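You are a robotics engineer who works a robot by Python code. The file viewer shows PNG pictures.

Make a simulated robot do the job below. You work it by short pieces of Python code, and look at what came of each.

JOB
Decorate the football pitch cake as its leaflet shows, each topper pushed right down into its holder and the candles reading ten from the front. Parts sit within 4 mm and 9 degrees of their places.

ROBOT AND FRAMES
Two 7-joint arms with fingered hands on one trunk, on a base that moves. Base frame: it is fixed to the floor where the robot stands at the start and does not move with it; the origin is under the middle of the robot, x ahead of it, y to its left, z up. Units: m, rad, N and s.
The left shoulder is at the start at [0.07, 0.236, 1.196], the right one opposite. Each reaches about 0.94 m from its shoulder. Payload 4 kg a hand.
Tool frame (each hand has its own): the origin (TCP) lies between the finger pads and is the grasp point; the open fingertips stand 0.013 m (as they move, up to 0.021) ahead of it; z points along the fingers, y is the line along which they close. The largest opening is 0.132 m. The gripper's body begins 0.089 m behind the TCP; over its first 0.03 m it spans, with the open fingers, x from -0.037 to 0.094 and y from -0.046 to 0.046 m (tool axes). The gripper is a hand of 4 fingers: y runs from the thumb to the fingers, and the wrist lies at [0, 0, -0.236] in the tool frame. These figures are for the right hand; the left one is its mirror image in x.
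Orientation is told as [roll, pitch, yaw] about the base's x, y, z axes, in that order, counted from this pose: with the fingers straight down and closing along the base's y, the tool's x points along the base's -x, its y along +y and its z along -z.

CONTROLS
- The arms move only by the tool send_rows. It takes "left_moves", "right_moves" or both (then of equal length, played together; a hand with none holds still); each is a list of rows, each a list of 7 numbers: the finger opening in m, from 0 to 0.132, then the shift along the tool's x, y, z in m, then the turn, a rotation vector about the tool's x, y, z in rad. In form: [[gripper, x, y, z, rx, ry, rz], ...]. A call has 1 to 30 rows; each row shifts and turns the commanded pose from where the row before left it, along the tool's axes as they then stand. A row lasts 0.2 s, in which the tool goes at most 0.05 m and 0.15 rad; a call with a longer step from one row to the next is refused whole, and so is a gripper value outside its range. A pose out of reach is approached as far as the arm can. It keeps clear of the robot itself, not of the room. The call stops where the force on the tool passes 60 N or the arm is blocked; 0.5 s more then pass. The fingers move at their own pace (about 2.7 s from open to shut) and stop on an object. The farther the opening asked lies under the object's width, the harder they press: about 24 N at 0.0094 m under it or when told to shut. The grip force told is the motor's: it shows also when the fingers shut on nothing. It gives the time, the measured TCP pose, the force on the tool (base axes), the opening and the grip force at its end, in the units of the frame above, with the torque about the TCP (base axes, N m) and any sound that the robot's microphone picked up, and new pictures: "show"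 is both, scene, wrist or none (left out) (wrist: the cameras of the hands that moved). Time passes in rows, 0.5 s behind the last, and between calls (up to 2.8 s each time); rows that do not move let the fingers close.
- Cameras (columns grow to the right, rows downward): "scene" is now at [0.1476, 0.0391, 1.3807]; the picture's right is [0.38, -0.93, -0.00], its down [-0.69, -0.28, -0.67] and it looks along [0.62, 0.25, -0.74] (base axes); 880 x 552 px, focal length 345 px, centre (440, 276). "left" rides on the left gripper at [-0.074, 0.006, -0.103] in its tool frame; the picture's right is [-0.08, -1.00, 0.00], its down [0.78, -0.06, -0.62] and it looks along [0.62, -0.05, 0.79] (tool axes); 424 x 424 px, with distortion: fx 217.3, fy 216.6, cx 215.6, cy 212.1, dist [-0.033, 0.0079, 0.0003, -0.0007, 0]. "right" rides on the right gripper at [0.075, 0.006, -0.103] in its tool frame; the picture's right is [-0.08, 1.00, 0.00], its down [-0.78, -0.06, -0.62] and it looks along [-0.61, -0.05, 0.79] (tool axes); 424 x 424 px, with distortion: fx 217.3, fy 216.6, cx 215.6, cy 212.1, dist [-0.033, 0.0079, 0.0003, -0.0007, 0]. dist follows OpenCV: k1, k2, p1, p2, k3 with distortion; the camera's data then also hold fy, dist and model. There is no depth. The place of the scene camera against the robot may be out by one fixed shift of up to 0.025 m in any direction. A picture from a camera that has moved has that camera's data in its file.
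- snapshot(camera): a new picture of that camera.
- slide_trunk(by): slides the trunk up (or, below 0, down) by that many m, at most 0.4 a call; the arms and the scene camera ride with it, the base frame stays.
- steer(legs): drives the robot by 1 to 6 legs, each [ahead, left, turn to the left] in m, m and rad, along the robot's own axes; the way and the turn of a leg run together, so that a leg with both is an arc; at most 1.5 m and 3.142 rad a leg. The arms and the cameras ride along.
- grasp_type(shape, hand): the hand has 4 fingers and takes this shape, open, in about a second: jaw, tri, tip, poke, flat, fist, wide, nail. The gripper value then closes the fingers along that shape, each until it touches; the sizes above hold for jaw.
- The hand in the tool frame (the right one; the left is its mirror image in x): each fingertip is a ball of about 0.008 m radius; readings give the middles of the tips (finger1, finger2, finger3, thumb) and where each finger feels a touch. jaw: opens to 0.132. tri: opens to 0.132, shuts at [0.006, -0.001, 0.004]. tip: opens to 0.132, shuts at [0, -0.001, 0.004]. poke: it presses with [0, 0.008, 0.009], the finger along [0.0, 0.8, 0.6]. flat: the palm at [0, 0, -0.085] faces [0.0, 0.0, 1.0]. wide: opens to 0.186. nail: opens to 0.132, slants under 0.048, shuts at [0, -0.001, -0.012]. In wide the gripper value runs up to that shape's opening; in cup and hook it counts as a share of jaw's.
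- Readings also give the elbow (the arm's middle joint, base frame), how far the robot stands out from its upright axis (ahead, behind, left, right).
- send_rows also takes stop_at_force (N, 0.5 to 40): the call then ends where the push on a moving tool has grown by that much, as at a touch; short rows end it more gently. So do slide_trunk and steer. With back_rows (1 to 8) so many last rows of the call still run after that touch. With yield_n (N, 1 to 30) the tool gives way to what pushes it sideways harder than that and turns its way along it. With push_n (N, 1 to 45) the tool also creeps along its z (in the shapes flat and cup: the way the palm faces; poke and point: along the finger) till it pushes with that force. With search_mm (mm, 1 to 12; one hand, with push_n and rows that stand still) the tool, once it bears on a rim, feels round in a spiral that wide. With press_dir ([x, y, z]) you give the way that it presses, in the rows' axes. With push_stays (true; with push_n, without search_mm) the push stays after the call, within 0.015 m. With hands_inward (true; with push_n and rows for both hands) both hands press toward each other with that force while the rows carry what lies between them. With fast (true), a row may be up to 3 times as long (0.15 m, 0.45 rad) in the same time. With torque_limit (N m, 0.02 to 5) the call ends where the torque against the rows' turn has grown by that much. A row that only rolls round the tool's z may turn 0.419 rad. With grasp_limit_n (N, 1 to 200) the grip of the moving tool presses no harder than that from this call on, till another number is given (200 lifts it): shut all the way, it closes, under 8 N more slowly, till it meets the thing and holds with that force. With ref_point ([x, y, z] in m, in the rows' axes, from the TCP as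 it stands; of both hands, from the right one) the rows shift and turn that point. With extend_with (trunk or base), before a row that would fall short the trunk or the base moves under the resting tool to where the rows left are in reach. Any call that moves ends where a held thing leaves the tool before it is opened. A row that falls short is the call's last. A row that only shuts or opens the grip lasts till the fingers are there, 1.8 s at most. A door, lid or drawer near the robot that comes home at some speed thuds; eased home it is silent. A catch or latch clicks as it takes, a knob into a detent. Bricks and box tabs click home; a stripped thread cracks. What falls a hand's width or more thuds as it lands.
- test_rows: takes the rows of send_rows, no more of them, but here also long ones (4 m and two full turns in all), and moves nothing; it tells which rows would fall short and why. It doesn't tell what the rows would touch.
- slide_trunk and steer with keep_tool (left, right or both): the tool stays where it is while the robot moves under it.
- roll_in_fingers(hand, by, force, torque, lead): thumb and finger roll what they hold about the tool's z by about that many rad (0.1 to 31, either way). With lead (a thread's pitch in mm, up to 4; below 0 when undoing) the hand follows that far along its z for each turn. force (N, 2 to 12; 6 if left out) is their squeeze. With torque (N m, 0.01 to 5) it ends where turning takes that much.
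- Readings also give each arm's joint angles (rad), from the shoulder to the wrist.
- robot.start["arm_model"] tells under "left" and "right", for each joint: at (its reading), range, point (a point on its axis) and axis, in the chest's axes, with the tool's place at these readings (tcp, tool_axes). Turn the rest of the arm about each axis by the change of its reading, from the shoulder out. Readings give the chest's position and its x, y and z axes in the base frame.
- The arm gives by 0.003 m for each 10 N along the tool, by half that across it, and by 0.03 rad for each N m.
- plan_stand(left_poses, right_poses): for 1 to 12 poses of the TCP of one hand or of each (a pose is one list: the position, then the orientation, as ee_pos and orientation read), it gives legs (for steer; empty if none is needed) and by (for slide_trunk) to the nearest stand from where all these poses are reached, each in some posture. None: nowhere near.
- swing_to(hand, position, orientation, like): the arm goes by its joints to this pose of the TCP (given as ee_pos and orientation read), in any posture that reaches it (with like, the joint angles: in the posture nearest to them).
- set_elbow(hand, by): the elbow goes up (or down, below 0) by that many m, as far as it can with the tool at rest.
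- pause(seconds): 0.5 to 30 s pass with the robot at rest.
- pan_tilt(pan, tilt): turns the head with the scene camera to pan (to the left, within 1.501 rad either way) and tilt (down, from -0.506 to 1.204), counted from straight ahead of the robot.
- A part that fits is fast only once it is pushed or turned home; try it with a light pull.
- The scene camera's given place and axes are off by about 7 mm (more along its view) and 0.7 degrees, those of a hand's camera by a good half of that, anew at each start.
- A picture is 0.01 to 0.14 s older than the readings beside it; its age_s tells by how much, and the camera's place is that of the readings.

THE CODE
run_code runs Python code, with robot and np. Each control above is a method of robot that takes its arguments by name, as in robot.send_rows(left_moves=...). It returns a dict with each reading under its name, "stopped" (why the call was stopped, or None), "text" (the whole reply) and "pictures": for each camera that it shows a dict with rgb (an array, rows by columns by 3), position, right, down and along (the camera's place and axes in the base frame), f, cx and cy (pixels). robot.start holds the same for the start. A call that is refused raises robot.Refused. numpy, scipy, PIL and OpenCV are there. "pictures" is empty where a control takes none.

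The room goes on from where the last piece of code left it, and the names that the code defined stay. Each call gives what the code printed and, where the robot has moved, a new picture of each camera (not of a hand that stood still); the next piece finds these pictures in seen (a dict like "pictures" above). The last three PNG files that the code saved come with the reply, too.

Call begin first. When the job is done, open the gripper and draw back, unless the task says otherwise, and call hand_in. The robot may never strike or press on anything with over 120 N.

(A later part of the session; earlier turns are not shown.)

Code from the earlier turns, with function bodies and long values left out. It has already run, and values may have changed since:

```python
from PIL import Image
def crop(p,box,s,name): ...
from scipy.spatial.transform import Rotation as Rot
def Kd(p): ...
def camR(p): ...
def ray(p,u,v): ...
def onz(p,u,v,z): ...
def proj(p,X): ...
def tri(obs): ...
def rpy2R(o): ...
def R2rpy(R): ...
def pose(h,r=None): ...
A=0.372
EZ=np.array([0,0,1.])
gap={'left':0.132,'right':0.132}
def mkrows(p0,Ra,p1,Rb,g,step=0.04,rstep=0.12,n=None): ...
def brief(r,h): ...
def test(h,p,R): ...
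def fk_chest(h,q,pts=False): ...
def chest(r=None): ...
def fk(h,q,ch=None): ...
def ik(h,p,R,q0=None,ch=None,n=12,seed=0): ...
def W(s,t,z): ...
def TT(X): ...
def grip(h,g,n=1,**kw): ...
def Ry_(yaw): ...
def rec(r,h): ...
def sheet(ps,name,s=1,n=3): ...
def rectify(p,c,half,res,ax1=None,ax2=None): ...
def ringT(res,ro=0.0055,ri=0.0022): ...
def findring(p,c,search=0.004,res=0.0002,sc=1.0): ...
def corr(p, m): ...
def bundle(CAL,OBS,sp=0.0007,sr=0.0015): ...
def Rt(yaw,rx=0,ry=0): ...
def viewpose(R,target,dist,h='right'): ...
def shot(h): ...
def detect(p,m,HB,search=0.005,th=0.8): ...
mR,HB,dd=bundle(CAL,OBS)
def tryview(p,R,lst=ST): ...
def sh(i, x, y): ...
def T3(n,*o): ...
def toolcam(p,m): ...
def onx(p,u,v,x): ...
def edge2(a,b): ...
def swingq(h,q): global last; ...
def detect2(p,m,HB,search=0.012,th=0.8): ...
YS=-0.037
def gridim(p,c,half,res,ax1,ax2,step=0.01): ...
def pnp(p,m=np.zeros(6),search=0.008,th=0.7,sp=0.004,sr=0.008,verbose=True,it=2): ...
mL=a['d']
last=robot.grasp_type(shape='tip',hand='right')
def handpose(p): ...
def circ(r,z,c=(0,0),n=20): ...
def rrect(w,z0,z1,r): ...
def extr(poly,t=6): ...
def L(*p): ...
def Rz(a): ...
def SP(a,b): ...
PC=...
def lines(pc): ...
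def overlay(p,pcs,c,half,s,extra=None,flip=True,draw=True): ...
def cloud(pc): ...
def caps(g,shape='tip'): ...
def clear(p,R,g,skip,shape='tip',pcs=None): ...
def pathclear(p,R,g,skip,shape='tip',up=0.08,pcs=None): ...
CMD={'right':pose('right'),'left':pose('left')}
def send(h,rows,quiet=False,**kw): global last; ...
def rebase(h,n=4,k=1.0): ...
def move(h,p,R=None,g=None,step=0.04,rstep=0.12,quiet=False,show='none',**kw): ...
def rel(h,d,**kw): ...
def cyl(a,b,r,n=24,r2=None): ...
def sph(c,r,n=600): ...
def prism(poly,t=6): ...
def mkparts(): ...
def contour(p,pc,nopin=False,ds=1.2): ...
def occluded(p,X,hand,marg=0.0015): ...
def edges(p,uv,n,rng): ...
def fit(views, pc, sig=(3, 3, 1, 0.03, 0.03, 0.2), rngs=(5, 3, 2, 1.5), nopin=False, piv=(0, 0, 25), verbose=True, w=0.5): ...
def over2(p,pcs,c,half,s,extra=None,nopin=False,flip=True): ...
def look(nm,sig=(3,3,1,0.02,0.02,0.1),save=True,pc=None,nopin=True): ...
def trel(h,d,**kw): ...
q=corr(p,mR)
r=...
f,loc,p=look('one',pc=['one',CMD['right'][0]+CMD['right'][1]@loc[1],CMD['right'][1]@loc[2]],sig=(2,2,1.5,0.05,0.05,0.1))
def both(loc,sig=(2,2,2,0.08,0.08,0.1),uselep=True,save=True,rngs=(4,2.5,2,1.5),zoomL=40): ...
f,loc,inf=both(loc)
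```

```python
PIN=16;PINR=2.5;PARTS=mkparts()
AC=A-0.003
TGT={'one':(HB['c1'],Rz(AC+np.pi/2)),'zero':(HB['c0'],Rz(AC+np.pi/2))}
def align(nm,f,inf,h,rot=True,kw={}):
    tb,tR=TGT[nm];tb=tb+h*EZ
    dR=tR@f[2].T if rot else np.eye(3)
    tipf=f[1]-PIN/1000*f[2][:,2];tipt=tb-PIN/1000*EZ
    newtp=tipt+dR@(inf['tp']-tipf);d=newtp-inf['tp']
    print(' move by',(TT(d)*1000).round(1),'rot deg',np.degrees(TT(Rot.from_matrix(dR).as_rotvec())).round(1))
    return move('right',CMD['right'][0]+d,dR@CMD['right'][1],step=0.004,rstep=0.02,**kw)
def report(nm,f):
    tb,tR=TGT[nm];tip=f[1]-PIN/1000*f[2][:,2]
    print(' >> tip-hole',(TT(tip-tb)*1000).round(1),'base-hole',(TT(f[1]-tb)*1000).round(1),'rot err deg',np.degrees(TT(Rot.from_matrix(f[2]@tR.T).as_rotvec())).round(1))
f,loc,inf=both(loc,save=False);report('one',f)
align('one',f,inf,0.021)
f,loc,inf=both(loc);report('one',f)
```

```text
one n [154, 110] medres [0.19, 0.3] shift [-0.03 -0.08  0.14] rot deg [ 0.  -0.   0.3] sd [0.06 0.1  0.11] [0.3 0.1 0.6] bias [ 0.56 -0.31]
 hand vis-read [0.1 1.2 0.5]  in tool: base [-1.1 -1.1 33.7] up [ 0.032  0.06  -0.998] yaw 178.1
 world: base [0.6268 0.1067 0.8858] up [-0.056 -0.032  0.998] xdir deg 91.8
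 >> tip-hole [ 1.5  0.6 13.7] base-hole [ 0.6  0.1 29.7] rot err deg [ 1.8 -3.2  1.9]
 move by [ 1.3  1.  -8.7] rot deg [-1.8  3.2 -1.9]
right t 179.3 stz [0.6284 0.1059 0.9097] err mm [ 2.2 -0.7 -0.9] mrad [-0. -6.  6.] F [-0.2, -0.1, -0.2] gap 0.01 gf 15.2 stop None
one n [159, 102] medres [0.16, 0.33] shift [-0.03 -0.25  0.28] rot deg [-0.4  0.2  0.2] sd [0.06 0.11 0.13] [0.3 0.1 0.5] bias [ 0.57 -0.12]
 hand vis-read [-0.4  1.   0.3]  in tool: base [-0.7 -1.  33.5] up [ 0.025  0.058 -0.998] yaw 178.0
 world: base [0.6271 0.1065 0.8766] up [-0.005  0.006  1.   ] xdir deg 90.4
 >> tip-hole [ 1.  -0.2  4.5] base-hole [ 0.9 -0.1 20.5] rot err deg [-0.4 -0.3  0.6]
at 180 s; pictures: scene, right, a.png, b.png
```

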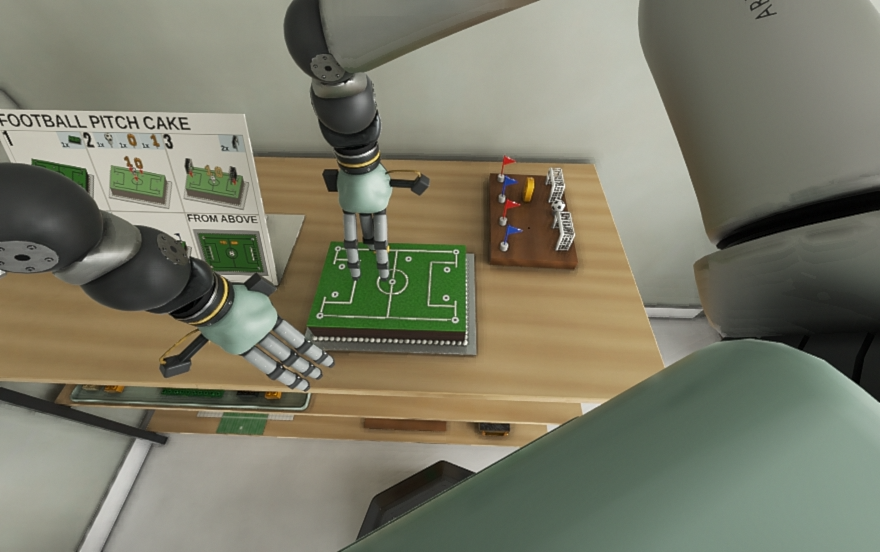

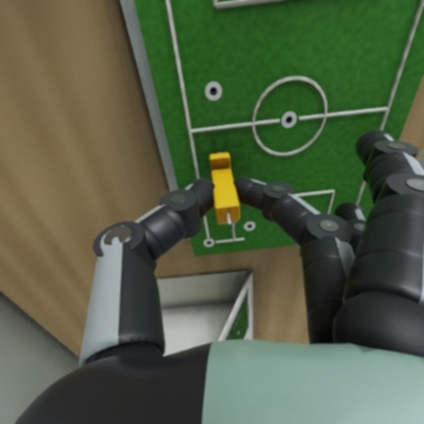

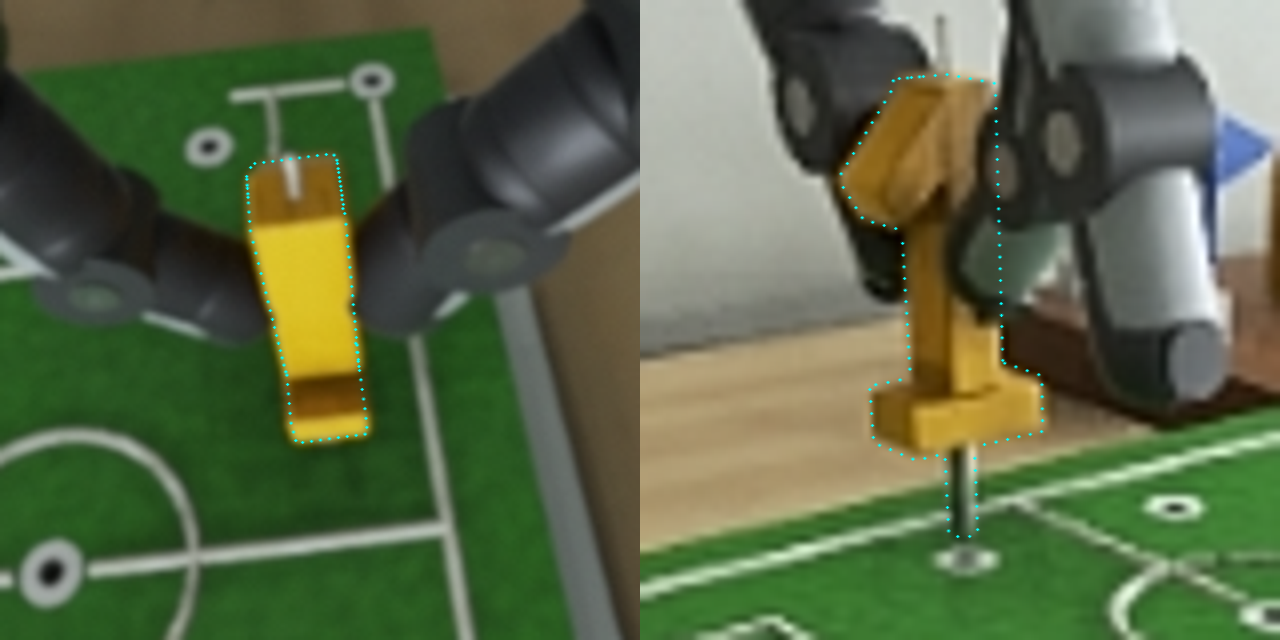

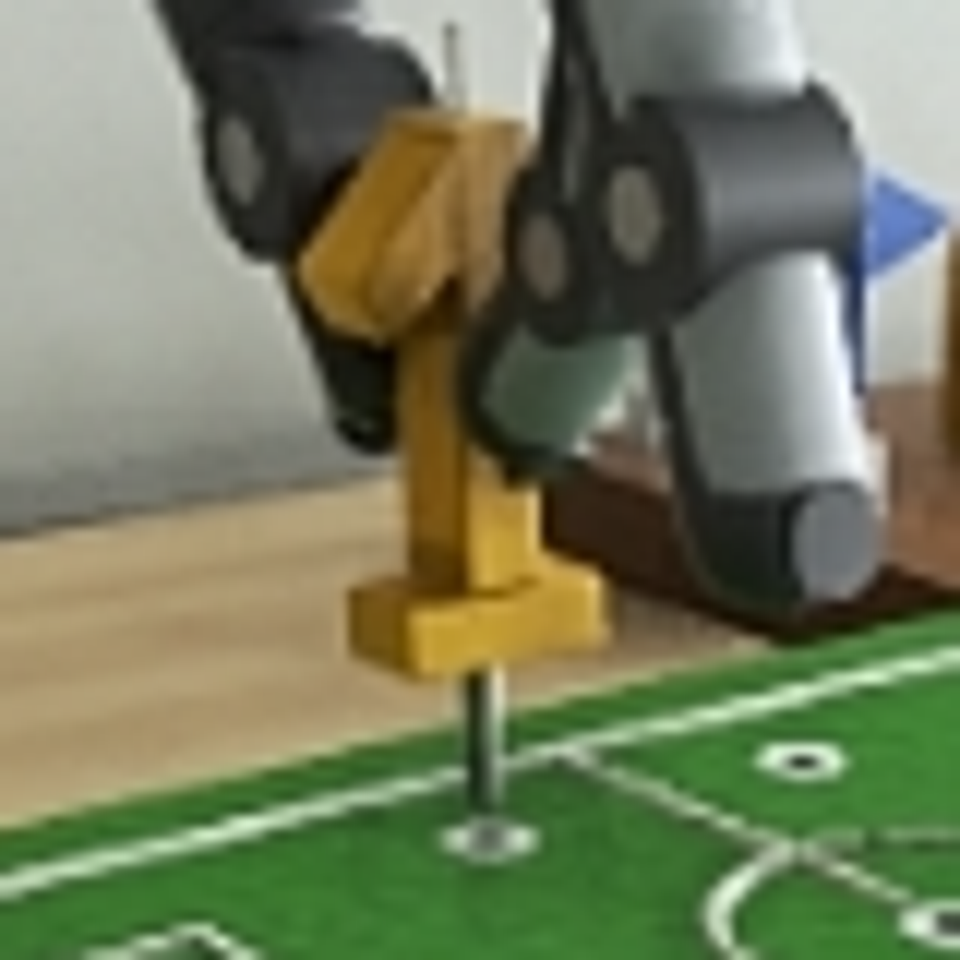

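```python
PINR=2.25;PARTS=mkparts()
align('one',f,inf,0.0178,rot=False)
f,loc,inf=both(loc);report('one',f)
```

```text
move by [-1.   0.2 -2.7] rot deg [0. 0. 0.]
right t 180.4 stz [0.6254 0.1071 0.9071] err mm [ 0.2  0.3 -0.7] mrad [ -1. -10.   7.] F [-0.4, 0.4, -0.6] gap 0.01 gf 14.8 stop None
one n [161, 89] medres [0.19, 0.34] shift [-0.   -0.09  0.05] rot deg [ 0.2 -0.  -0.1] sd [0.06 0.12 0.14] [0.3 0.1 0.5] bias [ 0.58 -0.07]
 hand vis-read [0.9 0.8 1. ]  in tool: base [-0.7 -1.  33.4] up [ 0.028  0.058 -0.998] yaw 178.0
 world: base [0.6255 0.1075 0.8747] up [-0.007  0.006  1.   ] xdir deg 90.4
 >> tip-hole [-0.6  0.8  2.6] base-hole [-0.7  0.9 18.6] rot err deg [-0.4 -0.4  0.6]
at 181 s; pictures: scene, a.png, b.png
```

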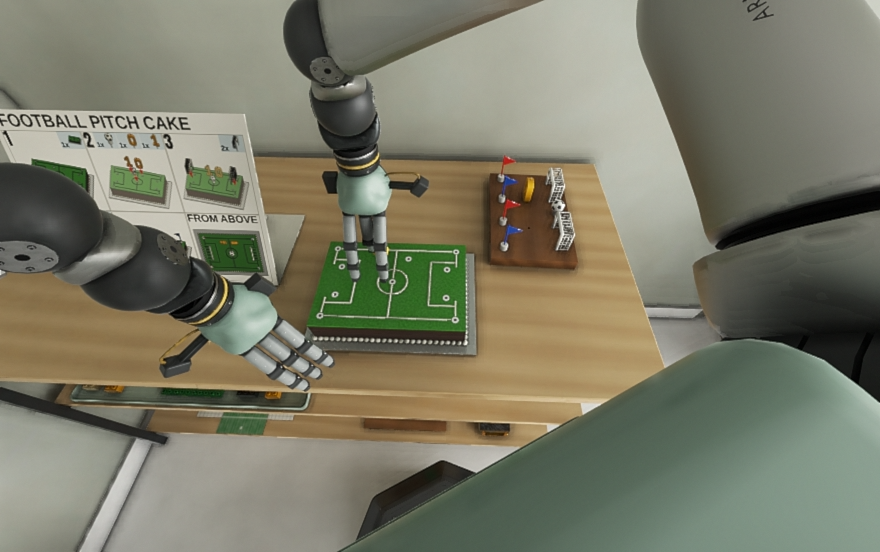

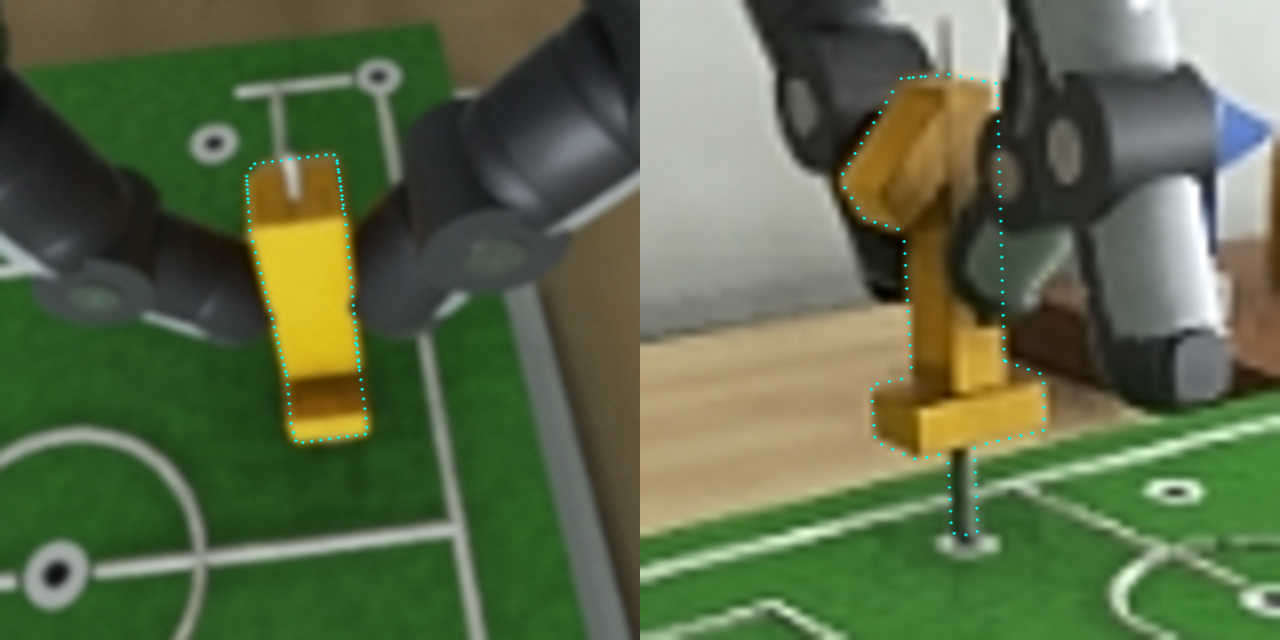

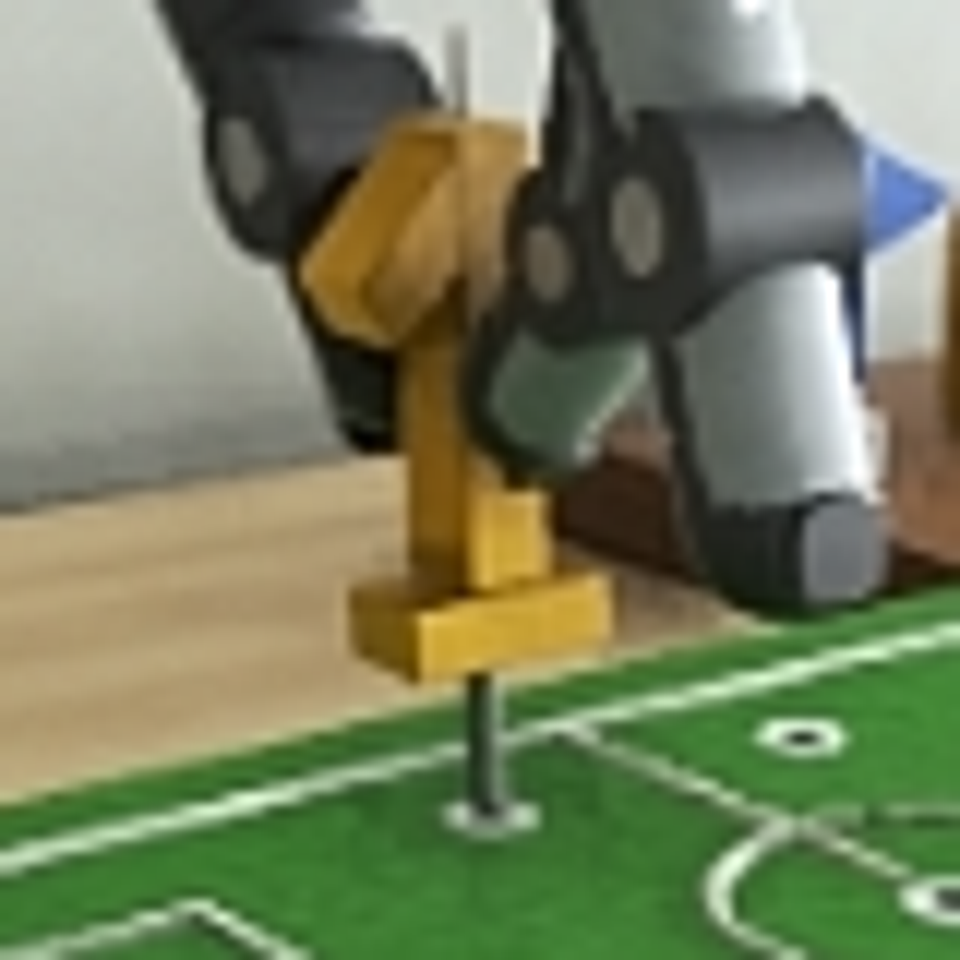

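```python
rel('right',W(0.0003,-0.0005,-0.0005),step=0.001)
r=rel('right',[0,0,-0.007],step=0.0007,stop_at_force=2.5)
f,loc,inf=both(loc);report('one',f);print(last['right_mean force'])
```

```text
right t 181.3 stz [0.6259 0.1048 0.9072] err mm [ 0.4 -1.5 -0.1] mrad [ -1. -10.   7.] F [-0.5, 0.1, 0.3] gap 0.01 gf 15.4 stop None
right t 183.8 stz [0.6243 0.1051 0.9006] err mm [-1.2 -1.2  0.3] mrad [ -1. -10.   7.] F [-1.1, 0.0, 0.2] gap 0.01 gf 14.3 stop None
one n [164, 91] medres [0.17, 0.44] shift [ 0.07  0.33 -0.45] rot deg [ 0.8 -0.2 -0.6] sd [0.06 0.12 0.14] [0.3 0.1 0.5] bias [ 0.63 -0.16]
 hand vis-read [1.6 0.8 0. ]  in tool: base [-1.4 -1.1 33.8] up [ 0.042  0.061 -0.997] yaw 178.6
 world: base [0.6252 0.1062 0.8667] up [-0.008 -0.01   1.   ] xdir deg 89.8
 >> tip-hole [-0.9 -0.2 -5.4] base-hole [-1.  -0.4 10.6] rot err deg [ 0.6 -0.5 -0. ]
[-0.08, -0.22, 0.13]
at 184 s; pictures: scene, right, a.png, b.png
```

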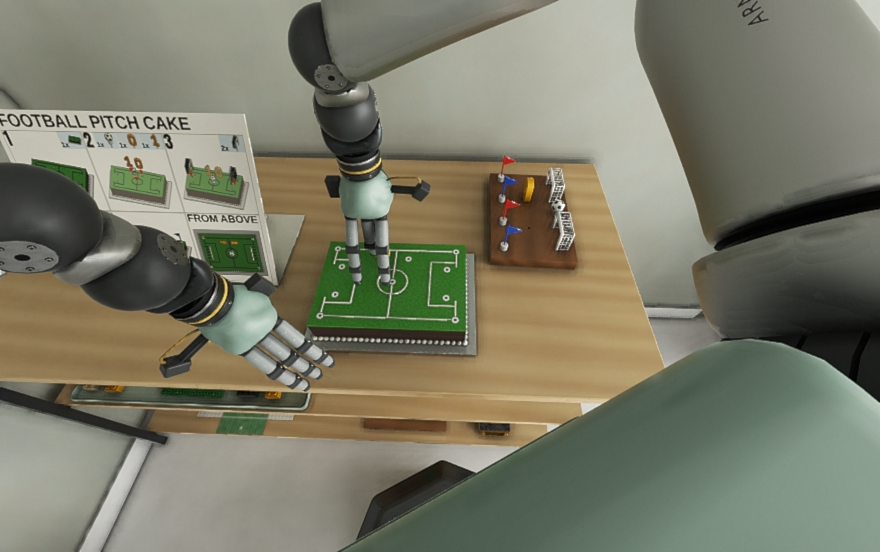

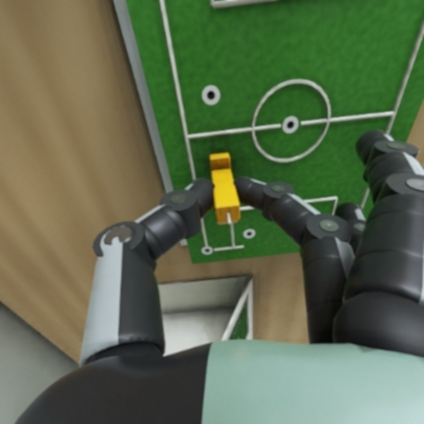

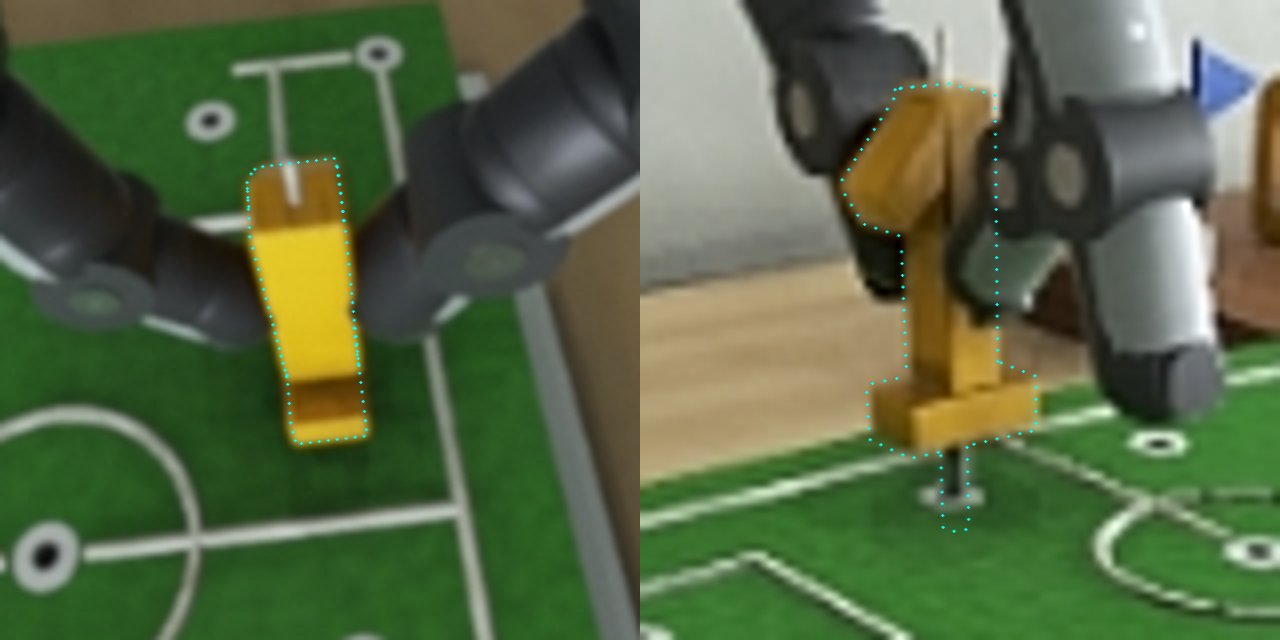

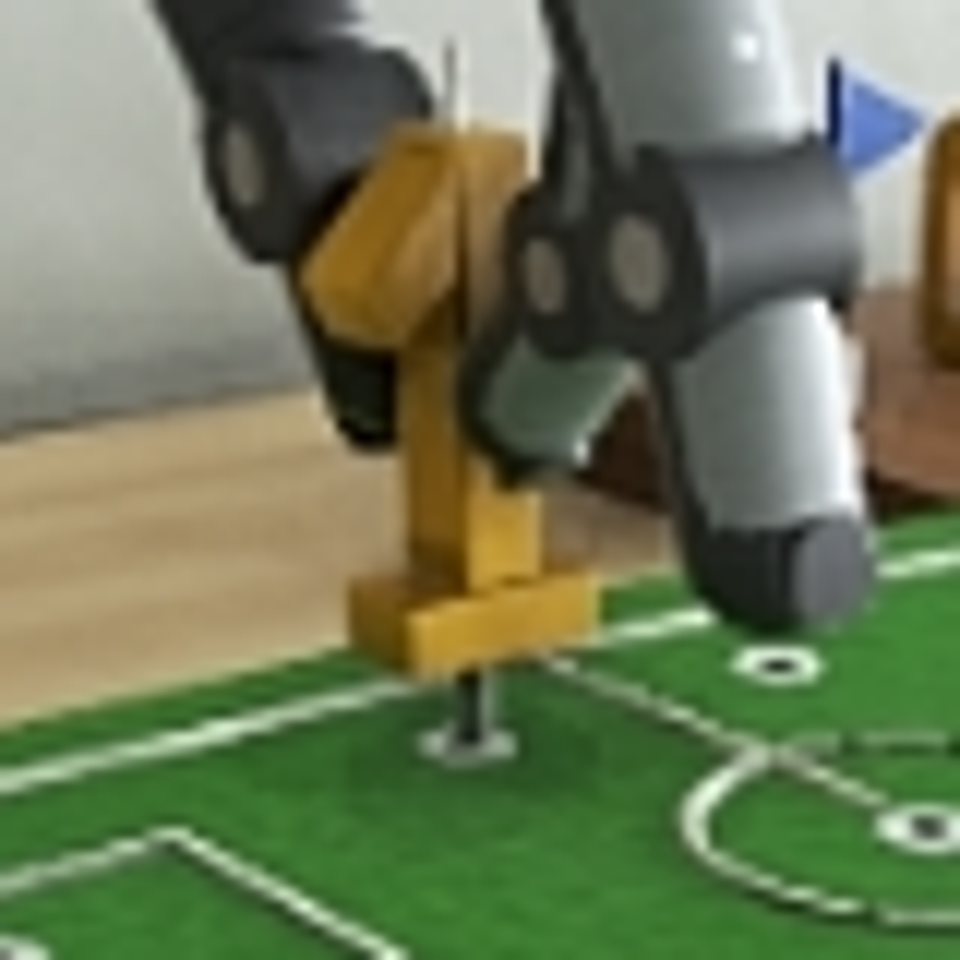

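```python
def extra(r):
    return [l for l in r['text'].split('\n') if any(w in l for w in('sound','click','right_touch','heard','micro','felt','sank','push'))]
def pushlog(n,dz=0.0015,fmax=8,lat=None):
    for i in range(n):
        R=CMD['right'][1];d=R.T@(np.array([0,0,-dz])+(0 if lat is None else lat));g=gap['right']
        r=send('right',[[g,*(d/2),0,0,0]]*2+[[g,0,0,0,0,0,0]]*3,quiet=True,show='none')
        F=np.array(r['right_mean force']);print(' cmd z %.4f z %.4f'%(CMD['right'][0][2],r['right_ee_pos'][2]),'F',TT(F).round(1),'gf',r['right_grip_force'],r['stopped'],extra(r))
        if np.linalg.norm(F)>fmax or r['stopped']: break
rel('right',W(0.0007,0.0002,-0.001),step=0.001)
pushlog(8,fmax=6)
```

```text
right t 184.9 stz [0.6265 0.1064 0.9001] err mm [ 0.3 -0.   0.8] mrad [ -1. -10.   7.] F [-0.1, -0.3, 0.1] gap 0.01 gf 14.5 stop None
 cmd z 0.8978 z 0.8983 F [ 0.1  0.  -0.1] gf 15.1 None ['right_touch: [-, [-0.0003, 0.0062, 0.0035], -, [-0.0003, -0.0077, 0.0033]]']
 cmd z 0.8963 z 0.8967 F [ 0.5 -0.  -0.3] gf 14.7 None ['right_touch: [-, [-0.0002, 0.0069, 0.0038], -, [0.0002, -0.008, 0.0035]]']
 cmd z 0.8948 z 0.8958 F [0.2 0.2 0.1] gf 14.7 None ['right_touch: [-, [0.0, 0.0058, 0.004], -, [-0.0008, -0.007, 0.0025]]']
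 cmd z 0.8933 z 0.8932 F [0.1 0.2 0. ] gf 14.5 None ['right_touch: [-, [0.0, 0.0058, 0.0041], -, [-0.0002, -0.0069, 0.0025]]']
 cmd z 0.8918 z 0.8923 F [-0.1  0.   0.3] gf 14.5 None ['right_touch: [-, [-0.0007, 0.0061, 0.0038], -, [-0.0006, -0.0072, 0.0029]]']
 cmd z 0.8903 z 0.8907 F [ 0.1  0.2 -0.2] gf 15.8 None ['right_touch: [-, [-0.0002, 0.006, 0.0035], -, [0.0001, -0.0069, 0.0031]]']
 cmd z 0.8888 z 0.8897 F [ 0.4  0.1 -0.2] gf 15.1 None ['right_touch: [-, [-0.0001, 0.0063, 0.0037], -, [-0.0002, -0.0063, 0.003]]']
 cmd z 0.8873 z 0.8892 F [0.4 0.  1.5] gf 14.9 None ['right_touch: [-, [0.0, 0.0063, 0.0043], -, [0.0002, -0.008, 0.0033]]']
at 194 s; pictures: scene, right
```

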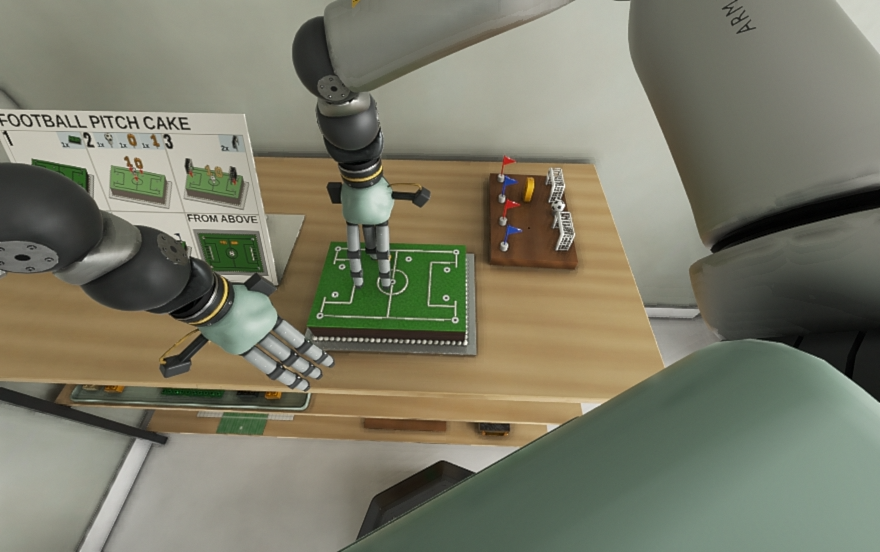

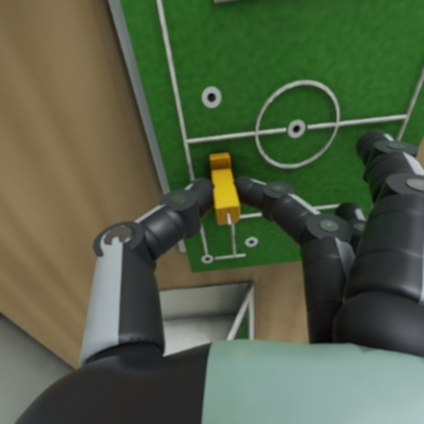

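```python
pushlog(4,dz=0.001,fmax=5.5)
_both=both
def both(loc,sig=(2,2,2,0.08,0.08,0.1),uselep=True,save=True,rngs=(4,2.5,2,1.5),zoomL=40,nopin=False):
    p=shot('right');g=last['right_finger_gap'];shape=last['right_shape']
    tp,R,q=handpose(p);hd=(tp,R,g,shape);views=[(q,hd)]
    if uselep:
        pl_=robot.snapshot(camera='left')['pictures']['left'];ql=pnp(pl_,mL,verbose=False);views.append((ql,hd))
    f=fit(views,[loc[0],tp+R@loc[1],R@loc[2]],sig=sig,rngs=rngs,nopin=nopin)
    l2=[f[0],R.T@(f[1]-tp),R.T@f[2]]
    print(' hand vis-read',(TT(tp-p['tcp'])*1000).round(1),' in tool: base',(l2[1]*1000).round(1),'up',l2[2][:,2].round(3),'yaw %.1f'%np.degrees(np.arctan2(l2[2][1,0],l2[2][0,0])))
    if save:
        c=f[1]+0.02*EZ;ims=[over2(q,[f],c,80,4,nopin=nopin)]
        if uselep: ims+=[over2(ql,[f],c,zoomL,320//zoomL,nopin=nopin)]
        sheet(ims,'a.png',n=len(ims))
        if uselep: Image.fromarray(overlay(ql,[],c,zoomL,360//zoomL)).save('b.png')
    return f,l2,dict(tp=tp,R=R,views=views,p=p)
f,loc,inf=both(loc,nopin=True);report('one',f)
```

```text
cmd z 0.8863 z 0.8881 F [0.7 0.2 3.4] gf 14.9 None ['right_touch: [-, [0.0007, 0.0057, 0.0046], -, [-0.0005, -0.0073, 0.0034]]']
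 cmd z 0.8853 z 0.8876 F [ 0.1 -0.2  5.8] gf 14.8 None ['right_touch: [-, [-0.0003, 0.0057, 0.0042], -, [0.0001, -0.0065, 0.0026]]']
one n [166, 71] medres [0.23, 0.26] shift [ 0.1  -0.64  1.72] rot deg [ 0.2  0.4 -0.7] sd [0.06 0.14 0.15] [0.4 0.1 0.5] bias [ 0.54 -0.1 ]
 hand vis-read [ 0.3 -0.3  0.7]  in tool: base [-0.8 -1.  32.1] up [ 0.045  0.054 -0.998] yaw 179.3
 >> tip-hole [ -0.9  -0.3 -16. ] base-hole [-0.9 -0.5 -0. ] rot err deg [ 0.8 -0.1 -0.8]
at 196 s; pictures: scene, a.png, b.png
```

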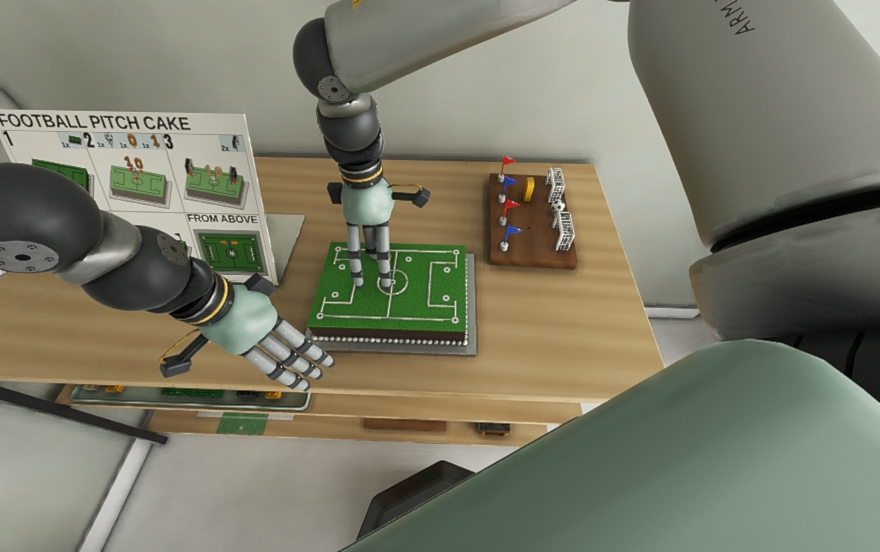

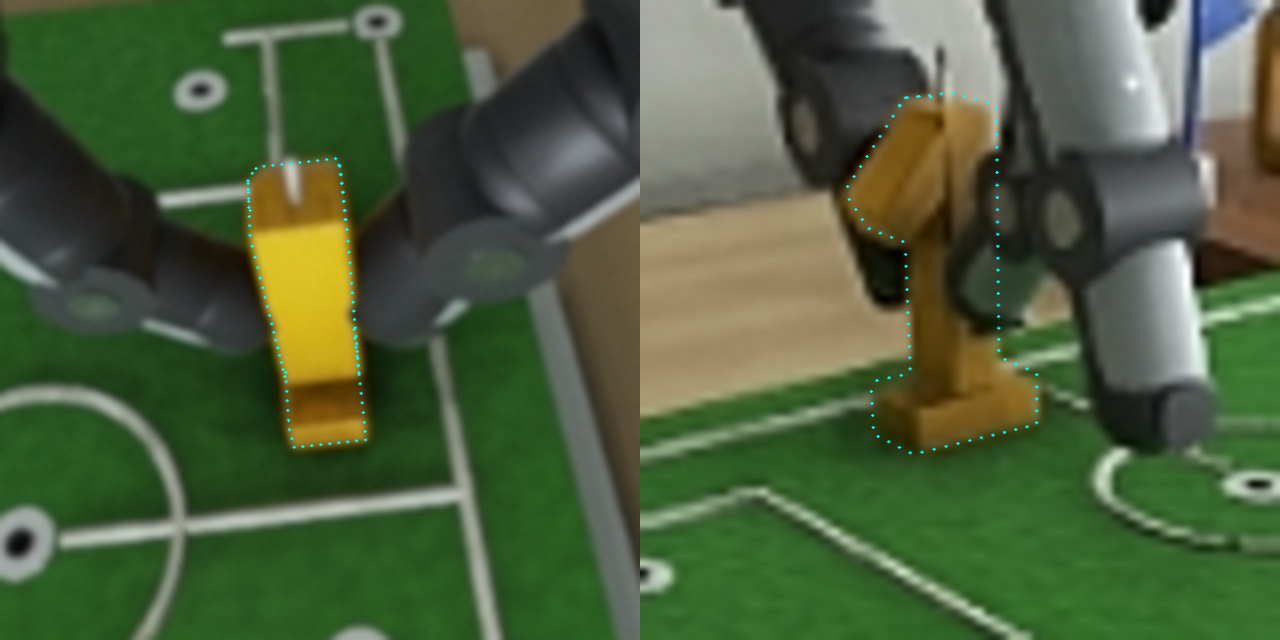

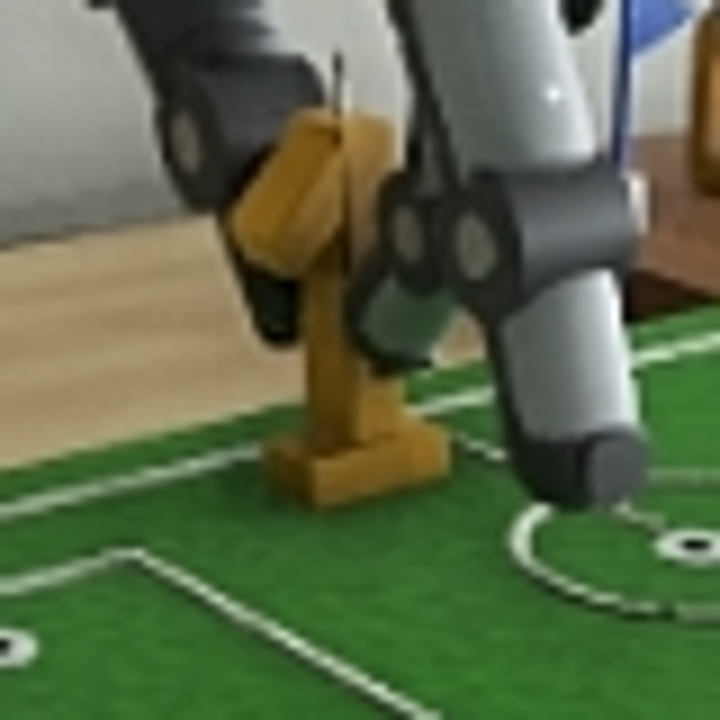

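```python
pushlog(3,dz=0.001,fmax=9)
print([k for k in last.keys()])
pushlog(6,dz=-0.0013,fmax=12)
f,loc,inf=both(loc,nopin=True);report('one',f)
```

```text
cmd z 0.8843 z 0.8876 F [ 0.3 -1.3  8.4] gf 15.4 None ['right_touch: [-, [0.0001, 0.0067, 0.004], -, [0.0005, -0.0069, 0.0034]]']
 cmd z 0.8833 z 0.8874 F [-0.  -0.6  8.3] gf 15.0 None ['right_touch: [-, [0.0, 0.0065, 0.0043], -, [0.0006, -0.0075, 0.0026]]']
 cmd z 0.8823 z 0.8864 F [ 1.7 -0.3 10.6] gf 14.6 None ['right_touch: [-, [0.0003, 0.0065, 0.0037], -, [-0.0003, -0.0068, 0.0021]]']
['stopped', 'text', 'clock', 'left_ee_pos', 'left_orientation', 'left_ft_force', 'left_mean force', 'left_wrist_torque', 'left_finger_gap', 'left_grip_force', 'left_shape', 'left_fingertips', 'left_joint angles', 'left_elbow', 'right_ee_pos', 'right_orientation', 'right_ft_force', 'right_mean force', 'right_wrist_torque', 'right_finger_gap', 'right_grip_force', 'right_shape', 'right_fingertips', 'right_touch', 'right_joint angles', 'right_elbow', "right joints allow a turn about the tool's z of", 'trunk travel left (down, up)', 'robot x, y, heading', 'stands out', 'chest position', 'chest axes', 'head pan, tilt', 'pictures']
 cmd z 0.8836 z 0.8869 F [0.3 0.1 7.4] gf 14.9 None ['right_touch: [-, [0.0001, 0.0065, 0.0035], -, [-0.0001, -0.0071, 0.0031]]']
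 cmd z 0.8849 z 0.8871 F [-0.1 -0.   5. ] gf 14.8 None ['right_touch: [-, [0.0001, 0.006, 0.0037], -, [-0.0003, -0.0074, 0.0021]]']
 cmd z 0.8862 z 0.8876 F [0.4 0.1 3.1] gf 15.1 None ['right_touch: [-, [-0.0007, 0.0058, 0.0037], -, [0.0005, -0.0068, 0.0031]]']
 cmd z 0.8875 z 0.8877 F [0.6 1.1 1.3] gf 15.0 None ['right_touch: [-, [0.0008, 0.0067, 0.0045], -, [-0.0004, -0.0069, 0.003]]']
 cmd z 0.8888 z 0.8887 F [-0.5  0.3  0.9] gf 15.0 None ['right_touch: [-, [0.0003, 0.0059, 0.0038], -, [0.001, -0.0071, 0.0026]]']
 cmd z 0.8901 z 0.8912 F [ 0.1 -0.3 -0.3] gf 15.1 None ['right_touch: [-, [0.0001, 0.0056, 0.0038], -, [0.0002, -0.0067, 0.0028]]']
one n [169, 76] medres [0.17, 0.32] shift [-0.01 -0.02 -0.63] rot deg [ 0.7 -0.2  0.8] sd [0.06 0.13 0.14] [0.3 0.1 0.5] bias [ 0.53 -0.07]
 hand vis-read [ 0.2  0.4 -0.6]  in tool: base [-1.1 -1.1 32.8] up [ 0.058  0.058 -0.997] yaw 178.5
 >> tip-hole [ -0.1  -0.1 -14.3] base-hole [-0.2 -0.4  1.7] rot err deg [ 1.3 -0.4 -0.1]
at 207 s; pictures: scene, a.png, b.png
```

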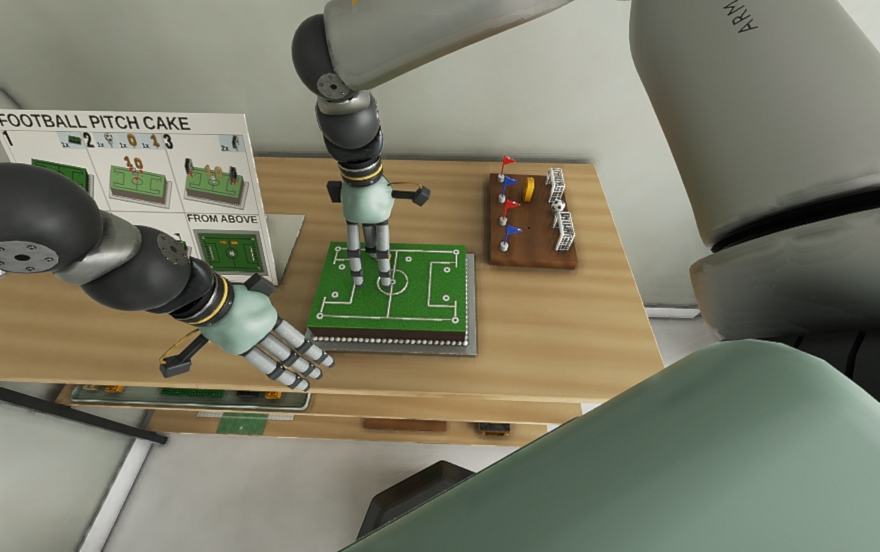

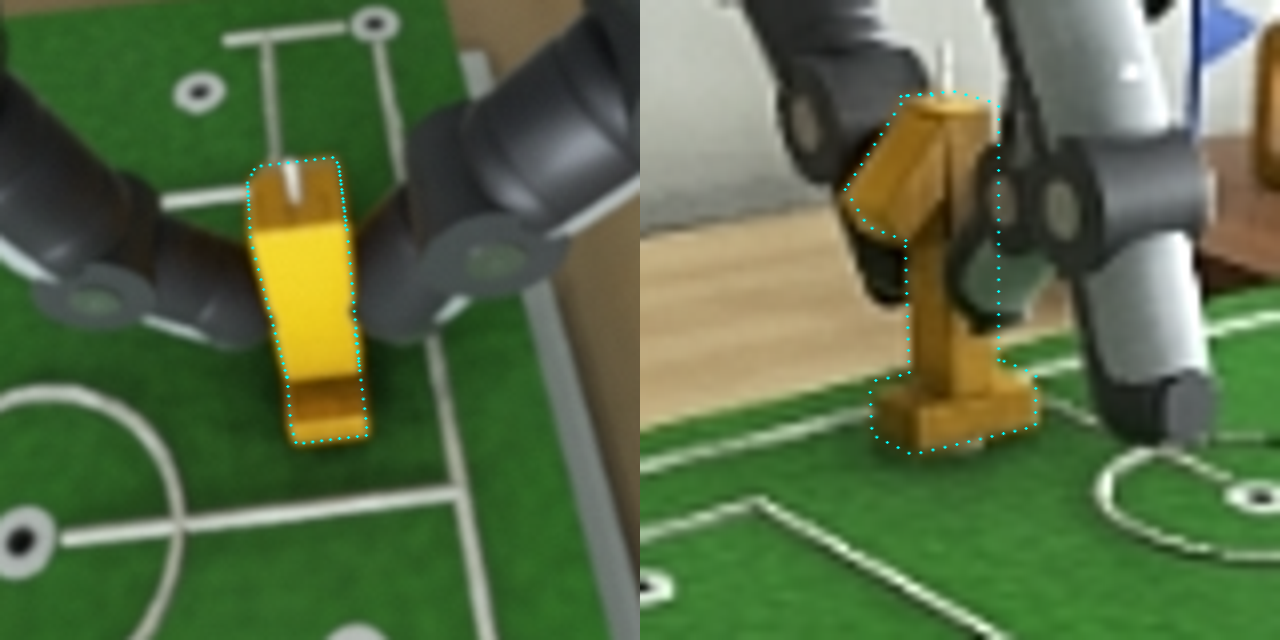

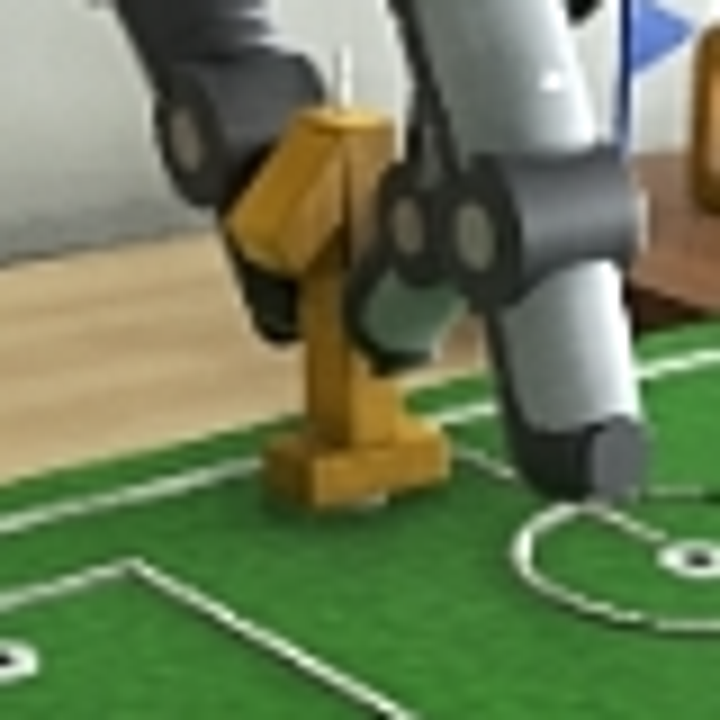

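```python
def extra(r): return [l for l in r['text'].split('\n') if any(w in l.lower() for w in('sound','click','heard','thud','felt','sank'))]
pushlog(5,dz=0.0013,fmax=4)
pushlog(1,dz=-0.0013)
grip('right',0.027,1);grip('right',0.027,2)
f,loc,inf=both(loc,nopin=True,save=False);report('one',f)
rel('right',[0,0,0.05],step=0.006)
def check(nm,pc=None,sig=(2,2,2,0.05,0.05,0.15),zoomL=40,uselep=True):
    p=shot('right');tp,R,q=handpose(p);hd=(tp,R,last['right_finger_gap'],last['right_shape']);views=[(q,hd)]
    if uselep: ql=pnp(robot.snapshot(camera='left')['pictures']['left'],mL,verbose=False);views.append((ql,hd))
    f=fit(views,pc or [PC[nm][0],*TGT[nm]],sig=sig,nopin=True,rngs=(4,2.5,2,1.5));report(nm,f)
    c=f[1]+0.02*EZ;ims=[over2(q,[f],c,64,5,nopin=True)]+([over2(ql,[f],c,zoomL,320//zoomL,nopin=True)] if uselep else []);sheet(ims,'a.png',n=len(ims))
    PC[nm]=f;return f
f=check('one')
```

```text
cmd z 0.8888 z 0.8900 F [-0.1  0.3 -0.1] gf 14.9 None []
 cmd z 0.8875 z 0.8884 F [0.2 0.6 1.3] gf 14.9 None []
 cmd z 0.8862 z 0.8875 F [ 0.2 -0.1  3.2] gf 14.7 None []
 cmd z 0.8849 z 0.8870 F [-0.1  0.1  5.9] gf 15.1 None []
 cmd z 0.8862 z 0.8875 F [-0.2  0.6  3.6] gf 15.2 None []
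right t 214.1 stz [0.6254 0.1056 0.8868] err mm [-0.9 -0.8  0.6] mrad [ 0. -9.  6.] F [0.7, -0.1, -0.1] gap 0.0275 gf 0.0 stop None
right t 214.6 stz [0.6254 0.1056 0.8869] err mm [-0.9 -0.8  0.7] mrad [ 0. -9.  6.] F [0.0, 0.3, -0.6] gap 0.0275 gf 0.1 stop None
one n [183, 88] medres [0.14, 0.26] shift [0.11 0.32 2.32] rot deg [-0.2  0.3 -1.1] sd [0.05 0.12 0.15] [0.3 0.1 0.5] bias [ 0.62 -0.09]
 hand vis-read [ 0.7  0.2 -0.3]  in tool: base [-1.2 -1.  30.4] up [ 0.053  0.053 -0.997] yaw 179.6
 >> tip-hole [ -0.8  -0.1 -15.9] base-hole [-0.8 -0.4  0.1] rot err deg [ 1.3  0.  -1.2]
right t 217.4 stz [0.6248 0.1045 0.9366] err mm [-1.4 -1.9  0.4] mrad [ 0. -9.  6.] F [-0.3, 0.2, -0.5] gap 0.0275 gf 0.0 stop None
one n [146, 106] medres [0.18, 0.16] shift [-0.8  -0.94  0.05] rot deg [ 1.2 -0.3 -1.4] sd [0.05 0.09 0.14] [0.3 0.1 0.4] bias [ 0.61 -0.14]
 >> tip-hole [ -0.6  -0.1 -15.9] base-hole [-0.7 -0.4  0.1] rot err deg [ 1.2 -0.3 -1.4]
at 218 s; pictures: scene, right, a.png
```

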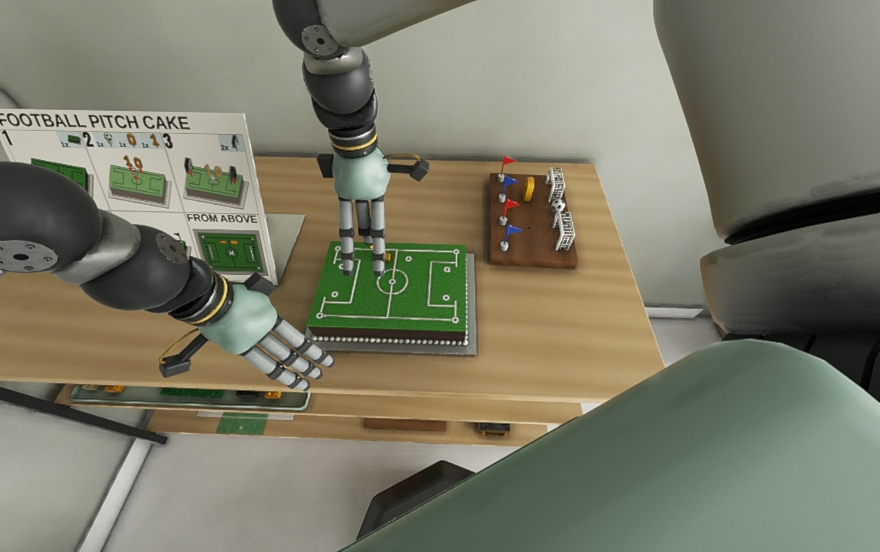

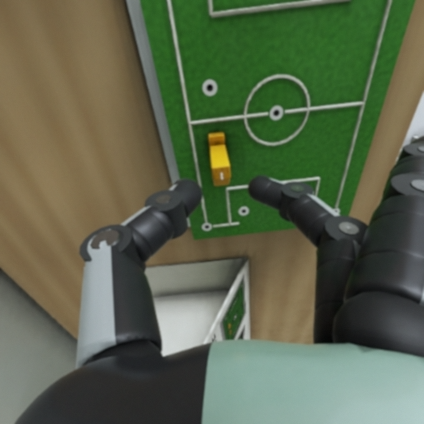

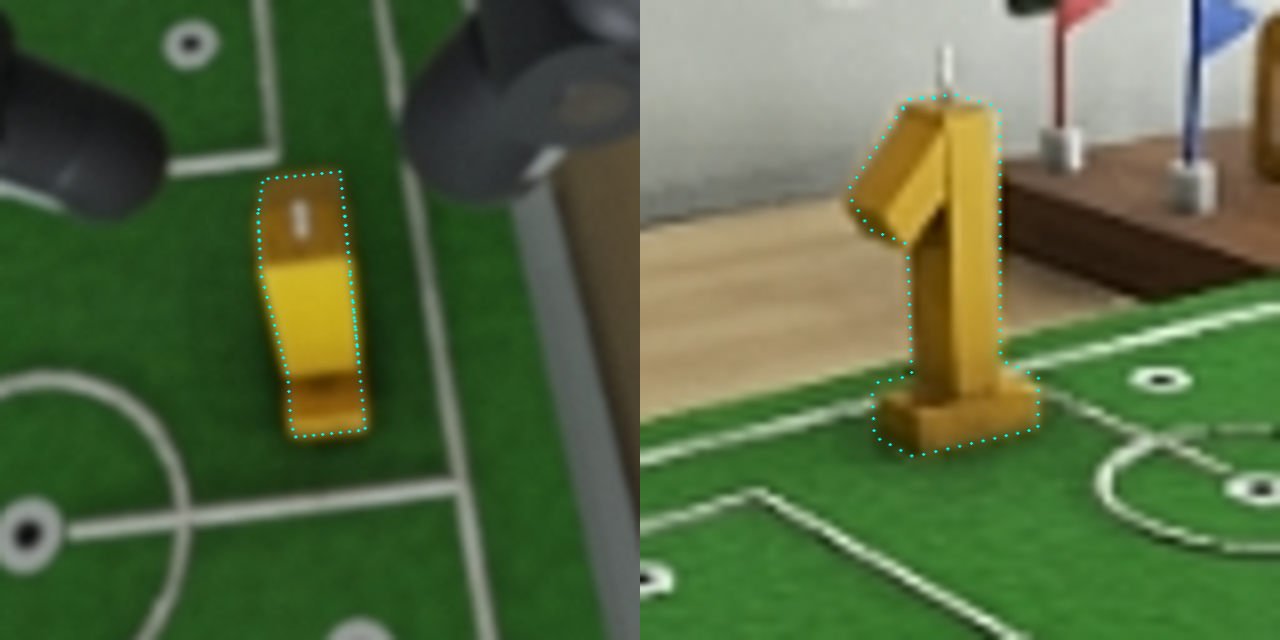

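```python
_caps=caps
SPARE=[(102,-11),(85,1)]
def caps(g,shape='tip'):
    C=_caps(g,shape)
    if shape=='tip': C=C[:-2]+[(np.array([x,33,-85])/1000,np.array([x,85,1])/1000,0.0105) for x in(-23,23)]+C[-2:]
    return C
PC['zero'][1]=SP(44.3,-55.5)
for hz in(0.028,0.032):
  for dy,g in((-0.3,0.026),(-0.25,0.026),(-0.2,0.018),(-0.2,0.008)):
    print(hz,dy,g,pathclear(PC['zero'][1]+(hz+0.0045)*EZ,Ry_(YS+dy),g,['zero']))
rel('right',[0,0,0.03])
move('right',PC['zero'][1]+0.14*EZ,Ry_(YS-0.28))
move('right',PC['zero'][1]+0.09*EZ,step=0.012);rebase('right',2)
print(last['right_joint angles'])
f,loc,p=look('zero',sig=(3,3,0.7,0.01,0.01,0.1))
```

```text
0.028 -0.3 0.026 {'f3': -1.6, 'f4': 7.0, 'gF': 4.7}
0.028 -0.25 0.026 {'f3': -2.7, 'f4': 10.6, 'gF': 3.8}
0.028 -0.2 0.018 {'f3': -3.1, 'f4': 13.9, 'gF': 5.0}
0.028 -0.2 0.008 {'f3': -3.1, 'f4': 13.9, 'gF': 7.3}
0.032 -0.3 0.026 {'f3': 0.5, 'f4': 7.0, 'gF': 6.6}
0.032 -0.25 0.026 {'f3': -0.7, 'f4': 10.6, 'gF': 5.8}
0.032 -0.2 0.018 {'f3': -1.1, 'f4': 13.9, 'gF': 7.3}
0.032 -0.2 0.008 {'f3': -1.1, 'f4': 13.9, 'gF': 9.7}
right t 218.7 stz [0.6247 0.1067 0.9664] err mm [-1.5  0.3  0.2] mrad [ 2. -9.  6.] F [0.3, 0.4, -0.8] gap 0.0275 gf 0.1 stop None
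right t 223.0 stz [ 0.8294 -0.1894  0.9637] err mm [-1.4 -1.3  0.7] mrad [ 3. -2.  0.] F [-0.4, 0.3, -0.7] gap 0.0275 gf 0.0 stop None
right t 224.4 stz [ 0.832  -0.1904  0.9148] err mm [ 1.2 -2.3  1.8] mrad [ 3. -1.  0.] F [-0.4, 0.5, -0.5] gap 0.0275 gf 0.0 stop None
[2.016, 0.881, -2.265, 1.274, -1.316, 0.363, 1.14]
zero n [176] medres [0.3] shift [ 1.27 -0.89  0.61] rot deg [-1.2  1.1 -2.7] sd [0.27 0.11 0.64] [0.3 0.4 0.4] bias [-0.01]
 in tool: base mm [ 0.7  0.5 91.3] up [-0.013  0.028 -1.   ] yaw deg 166.6
at 225 s; pictures: scene, right, a.png
```

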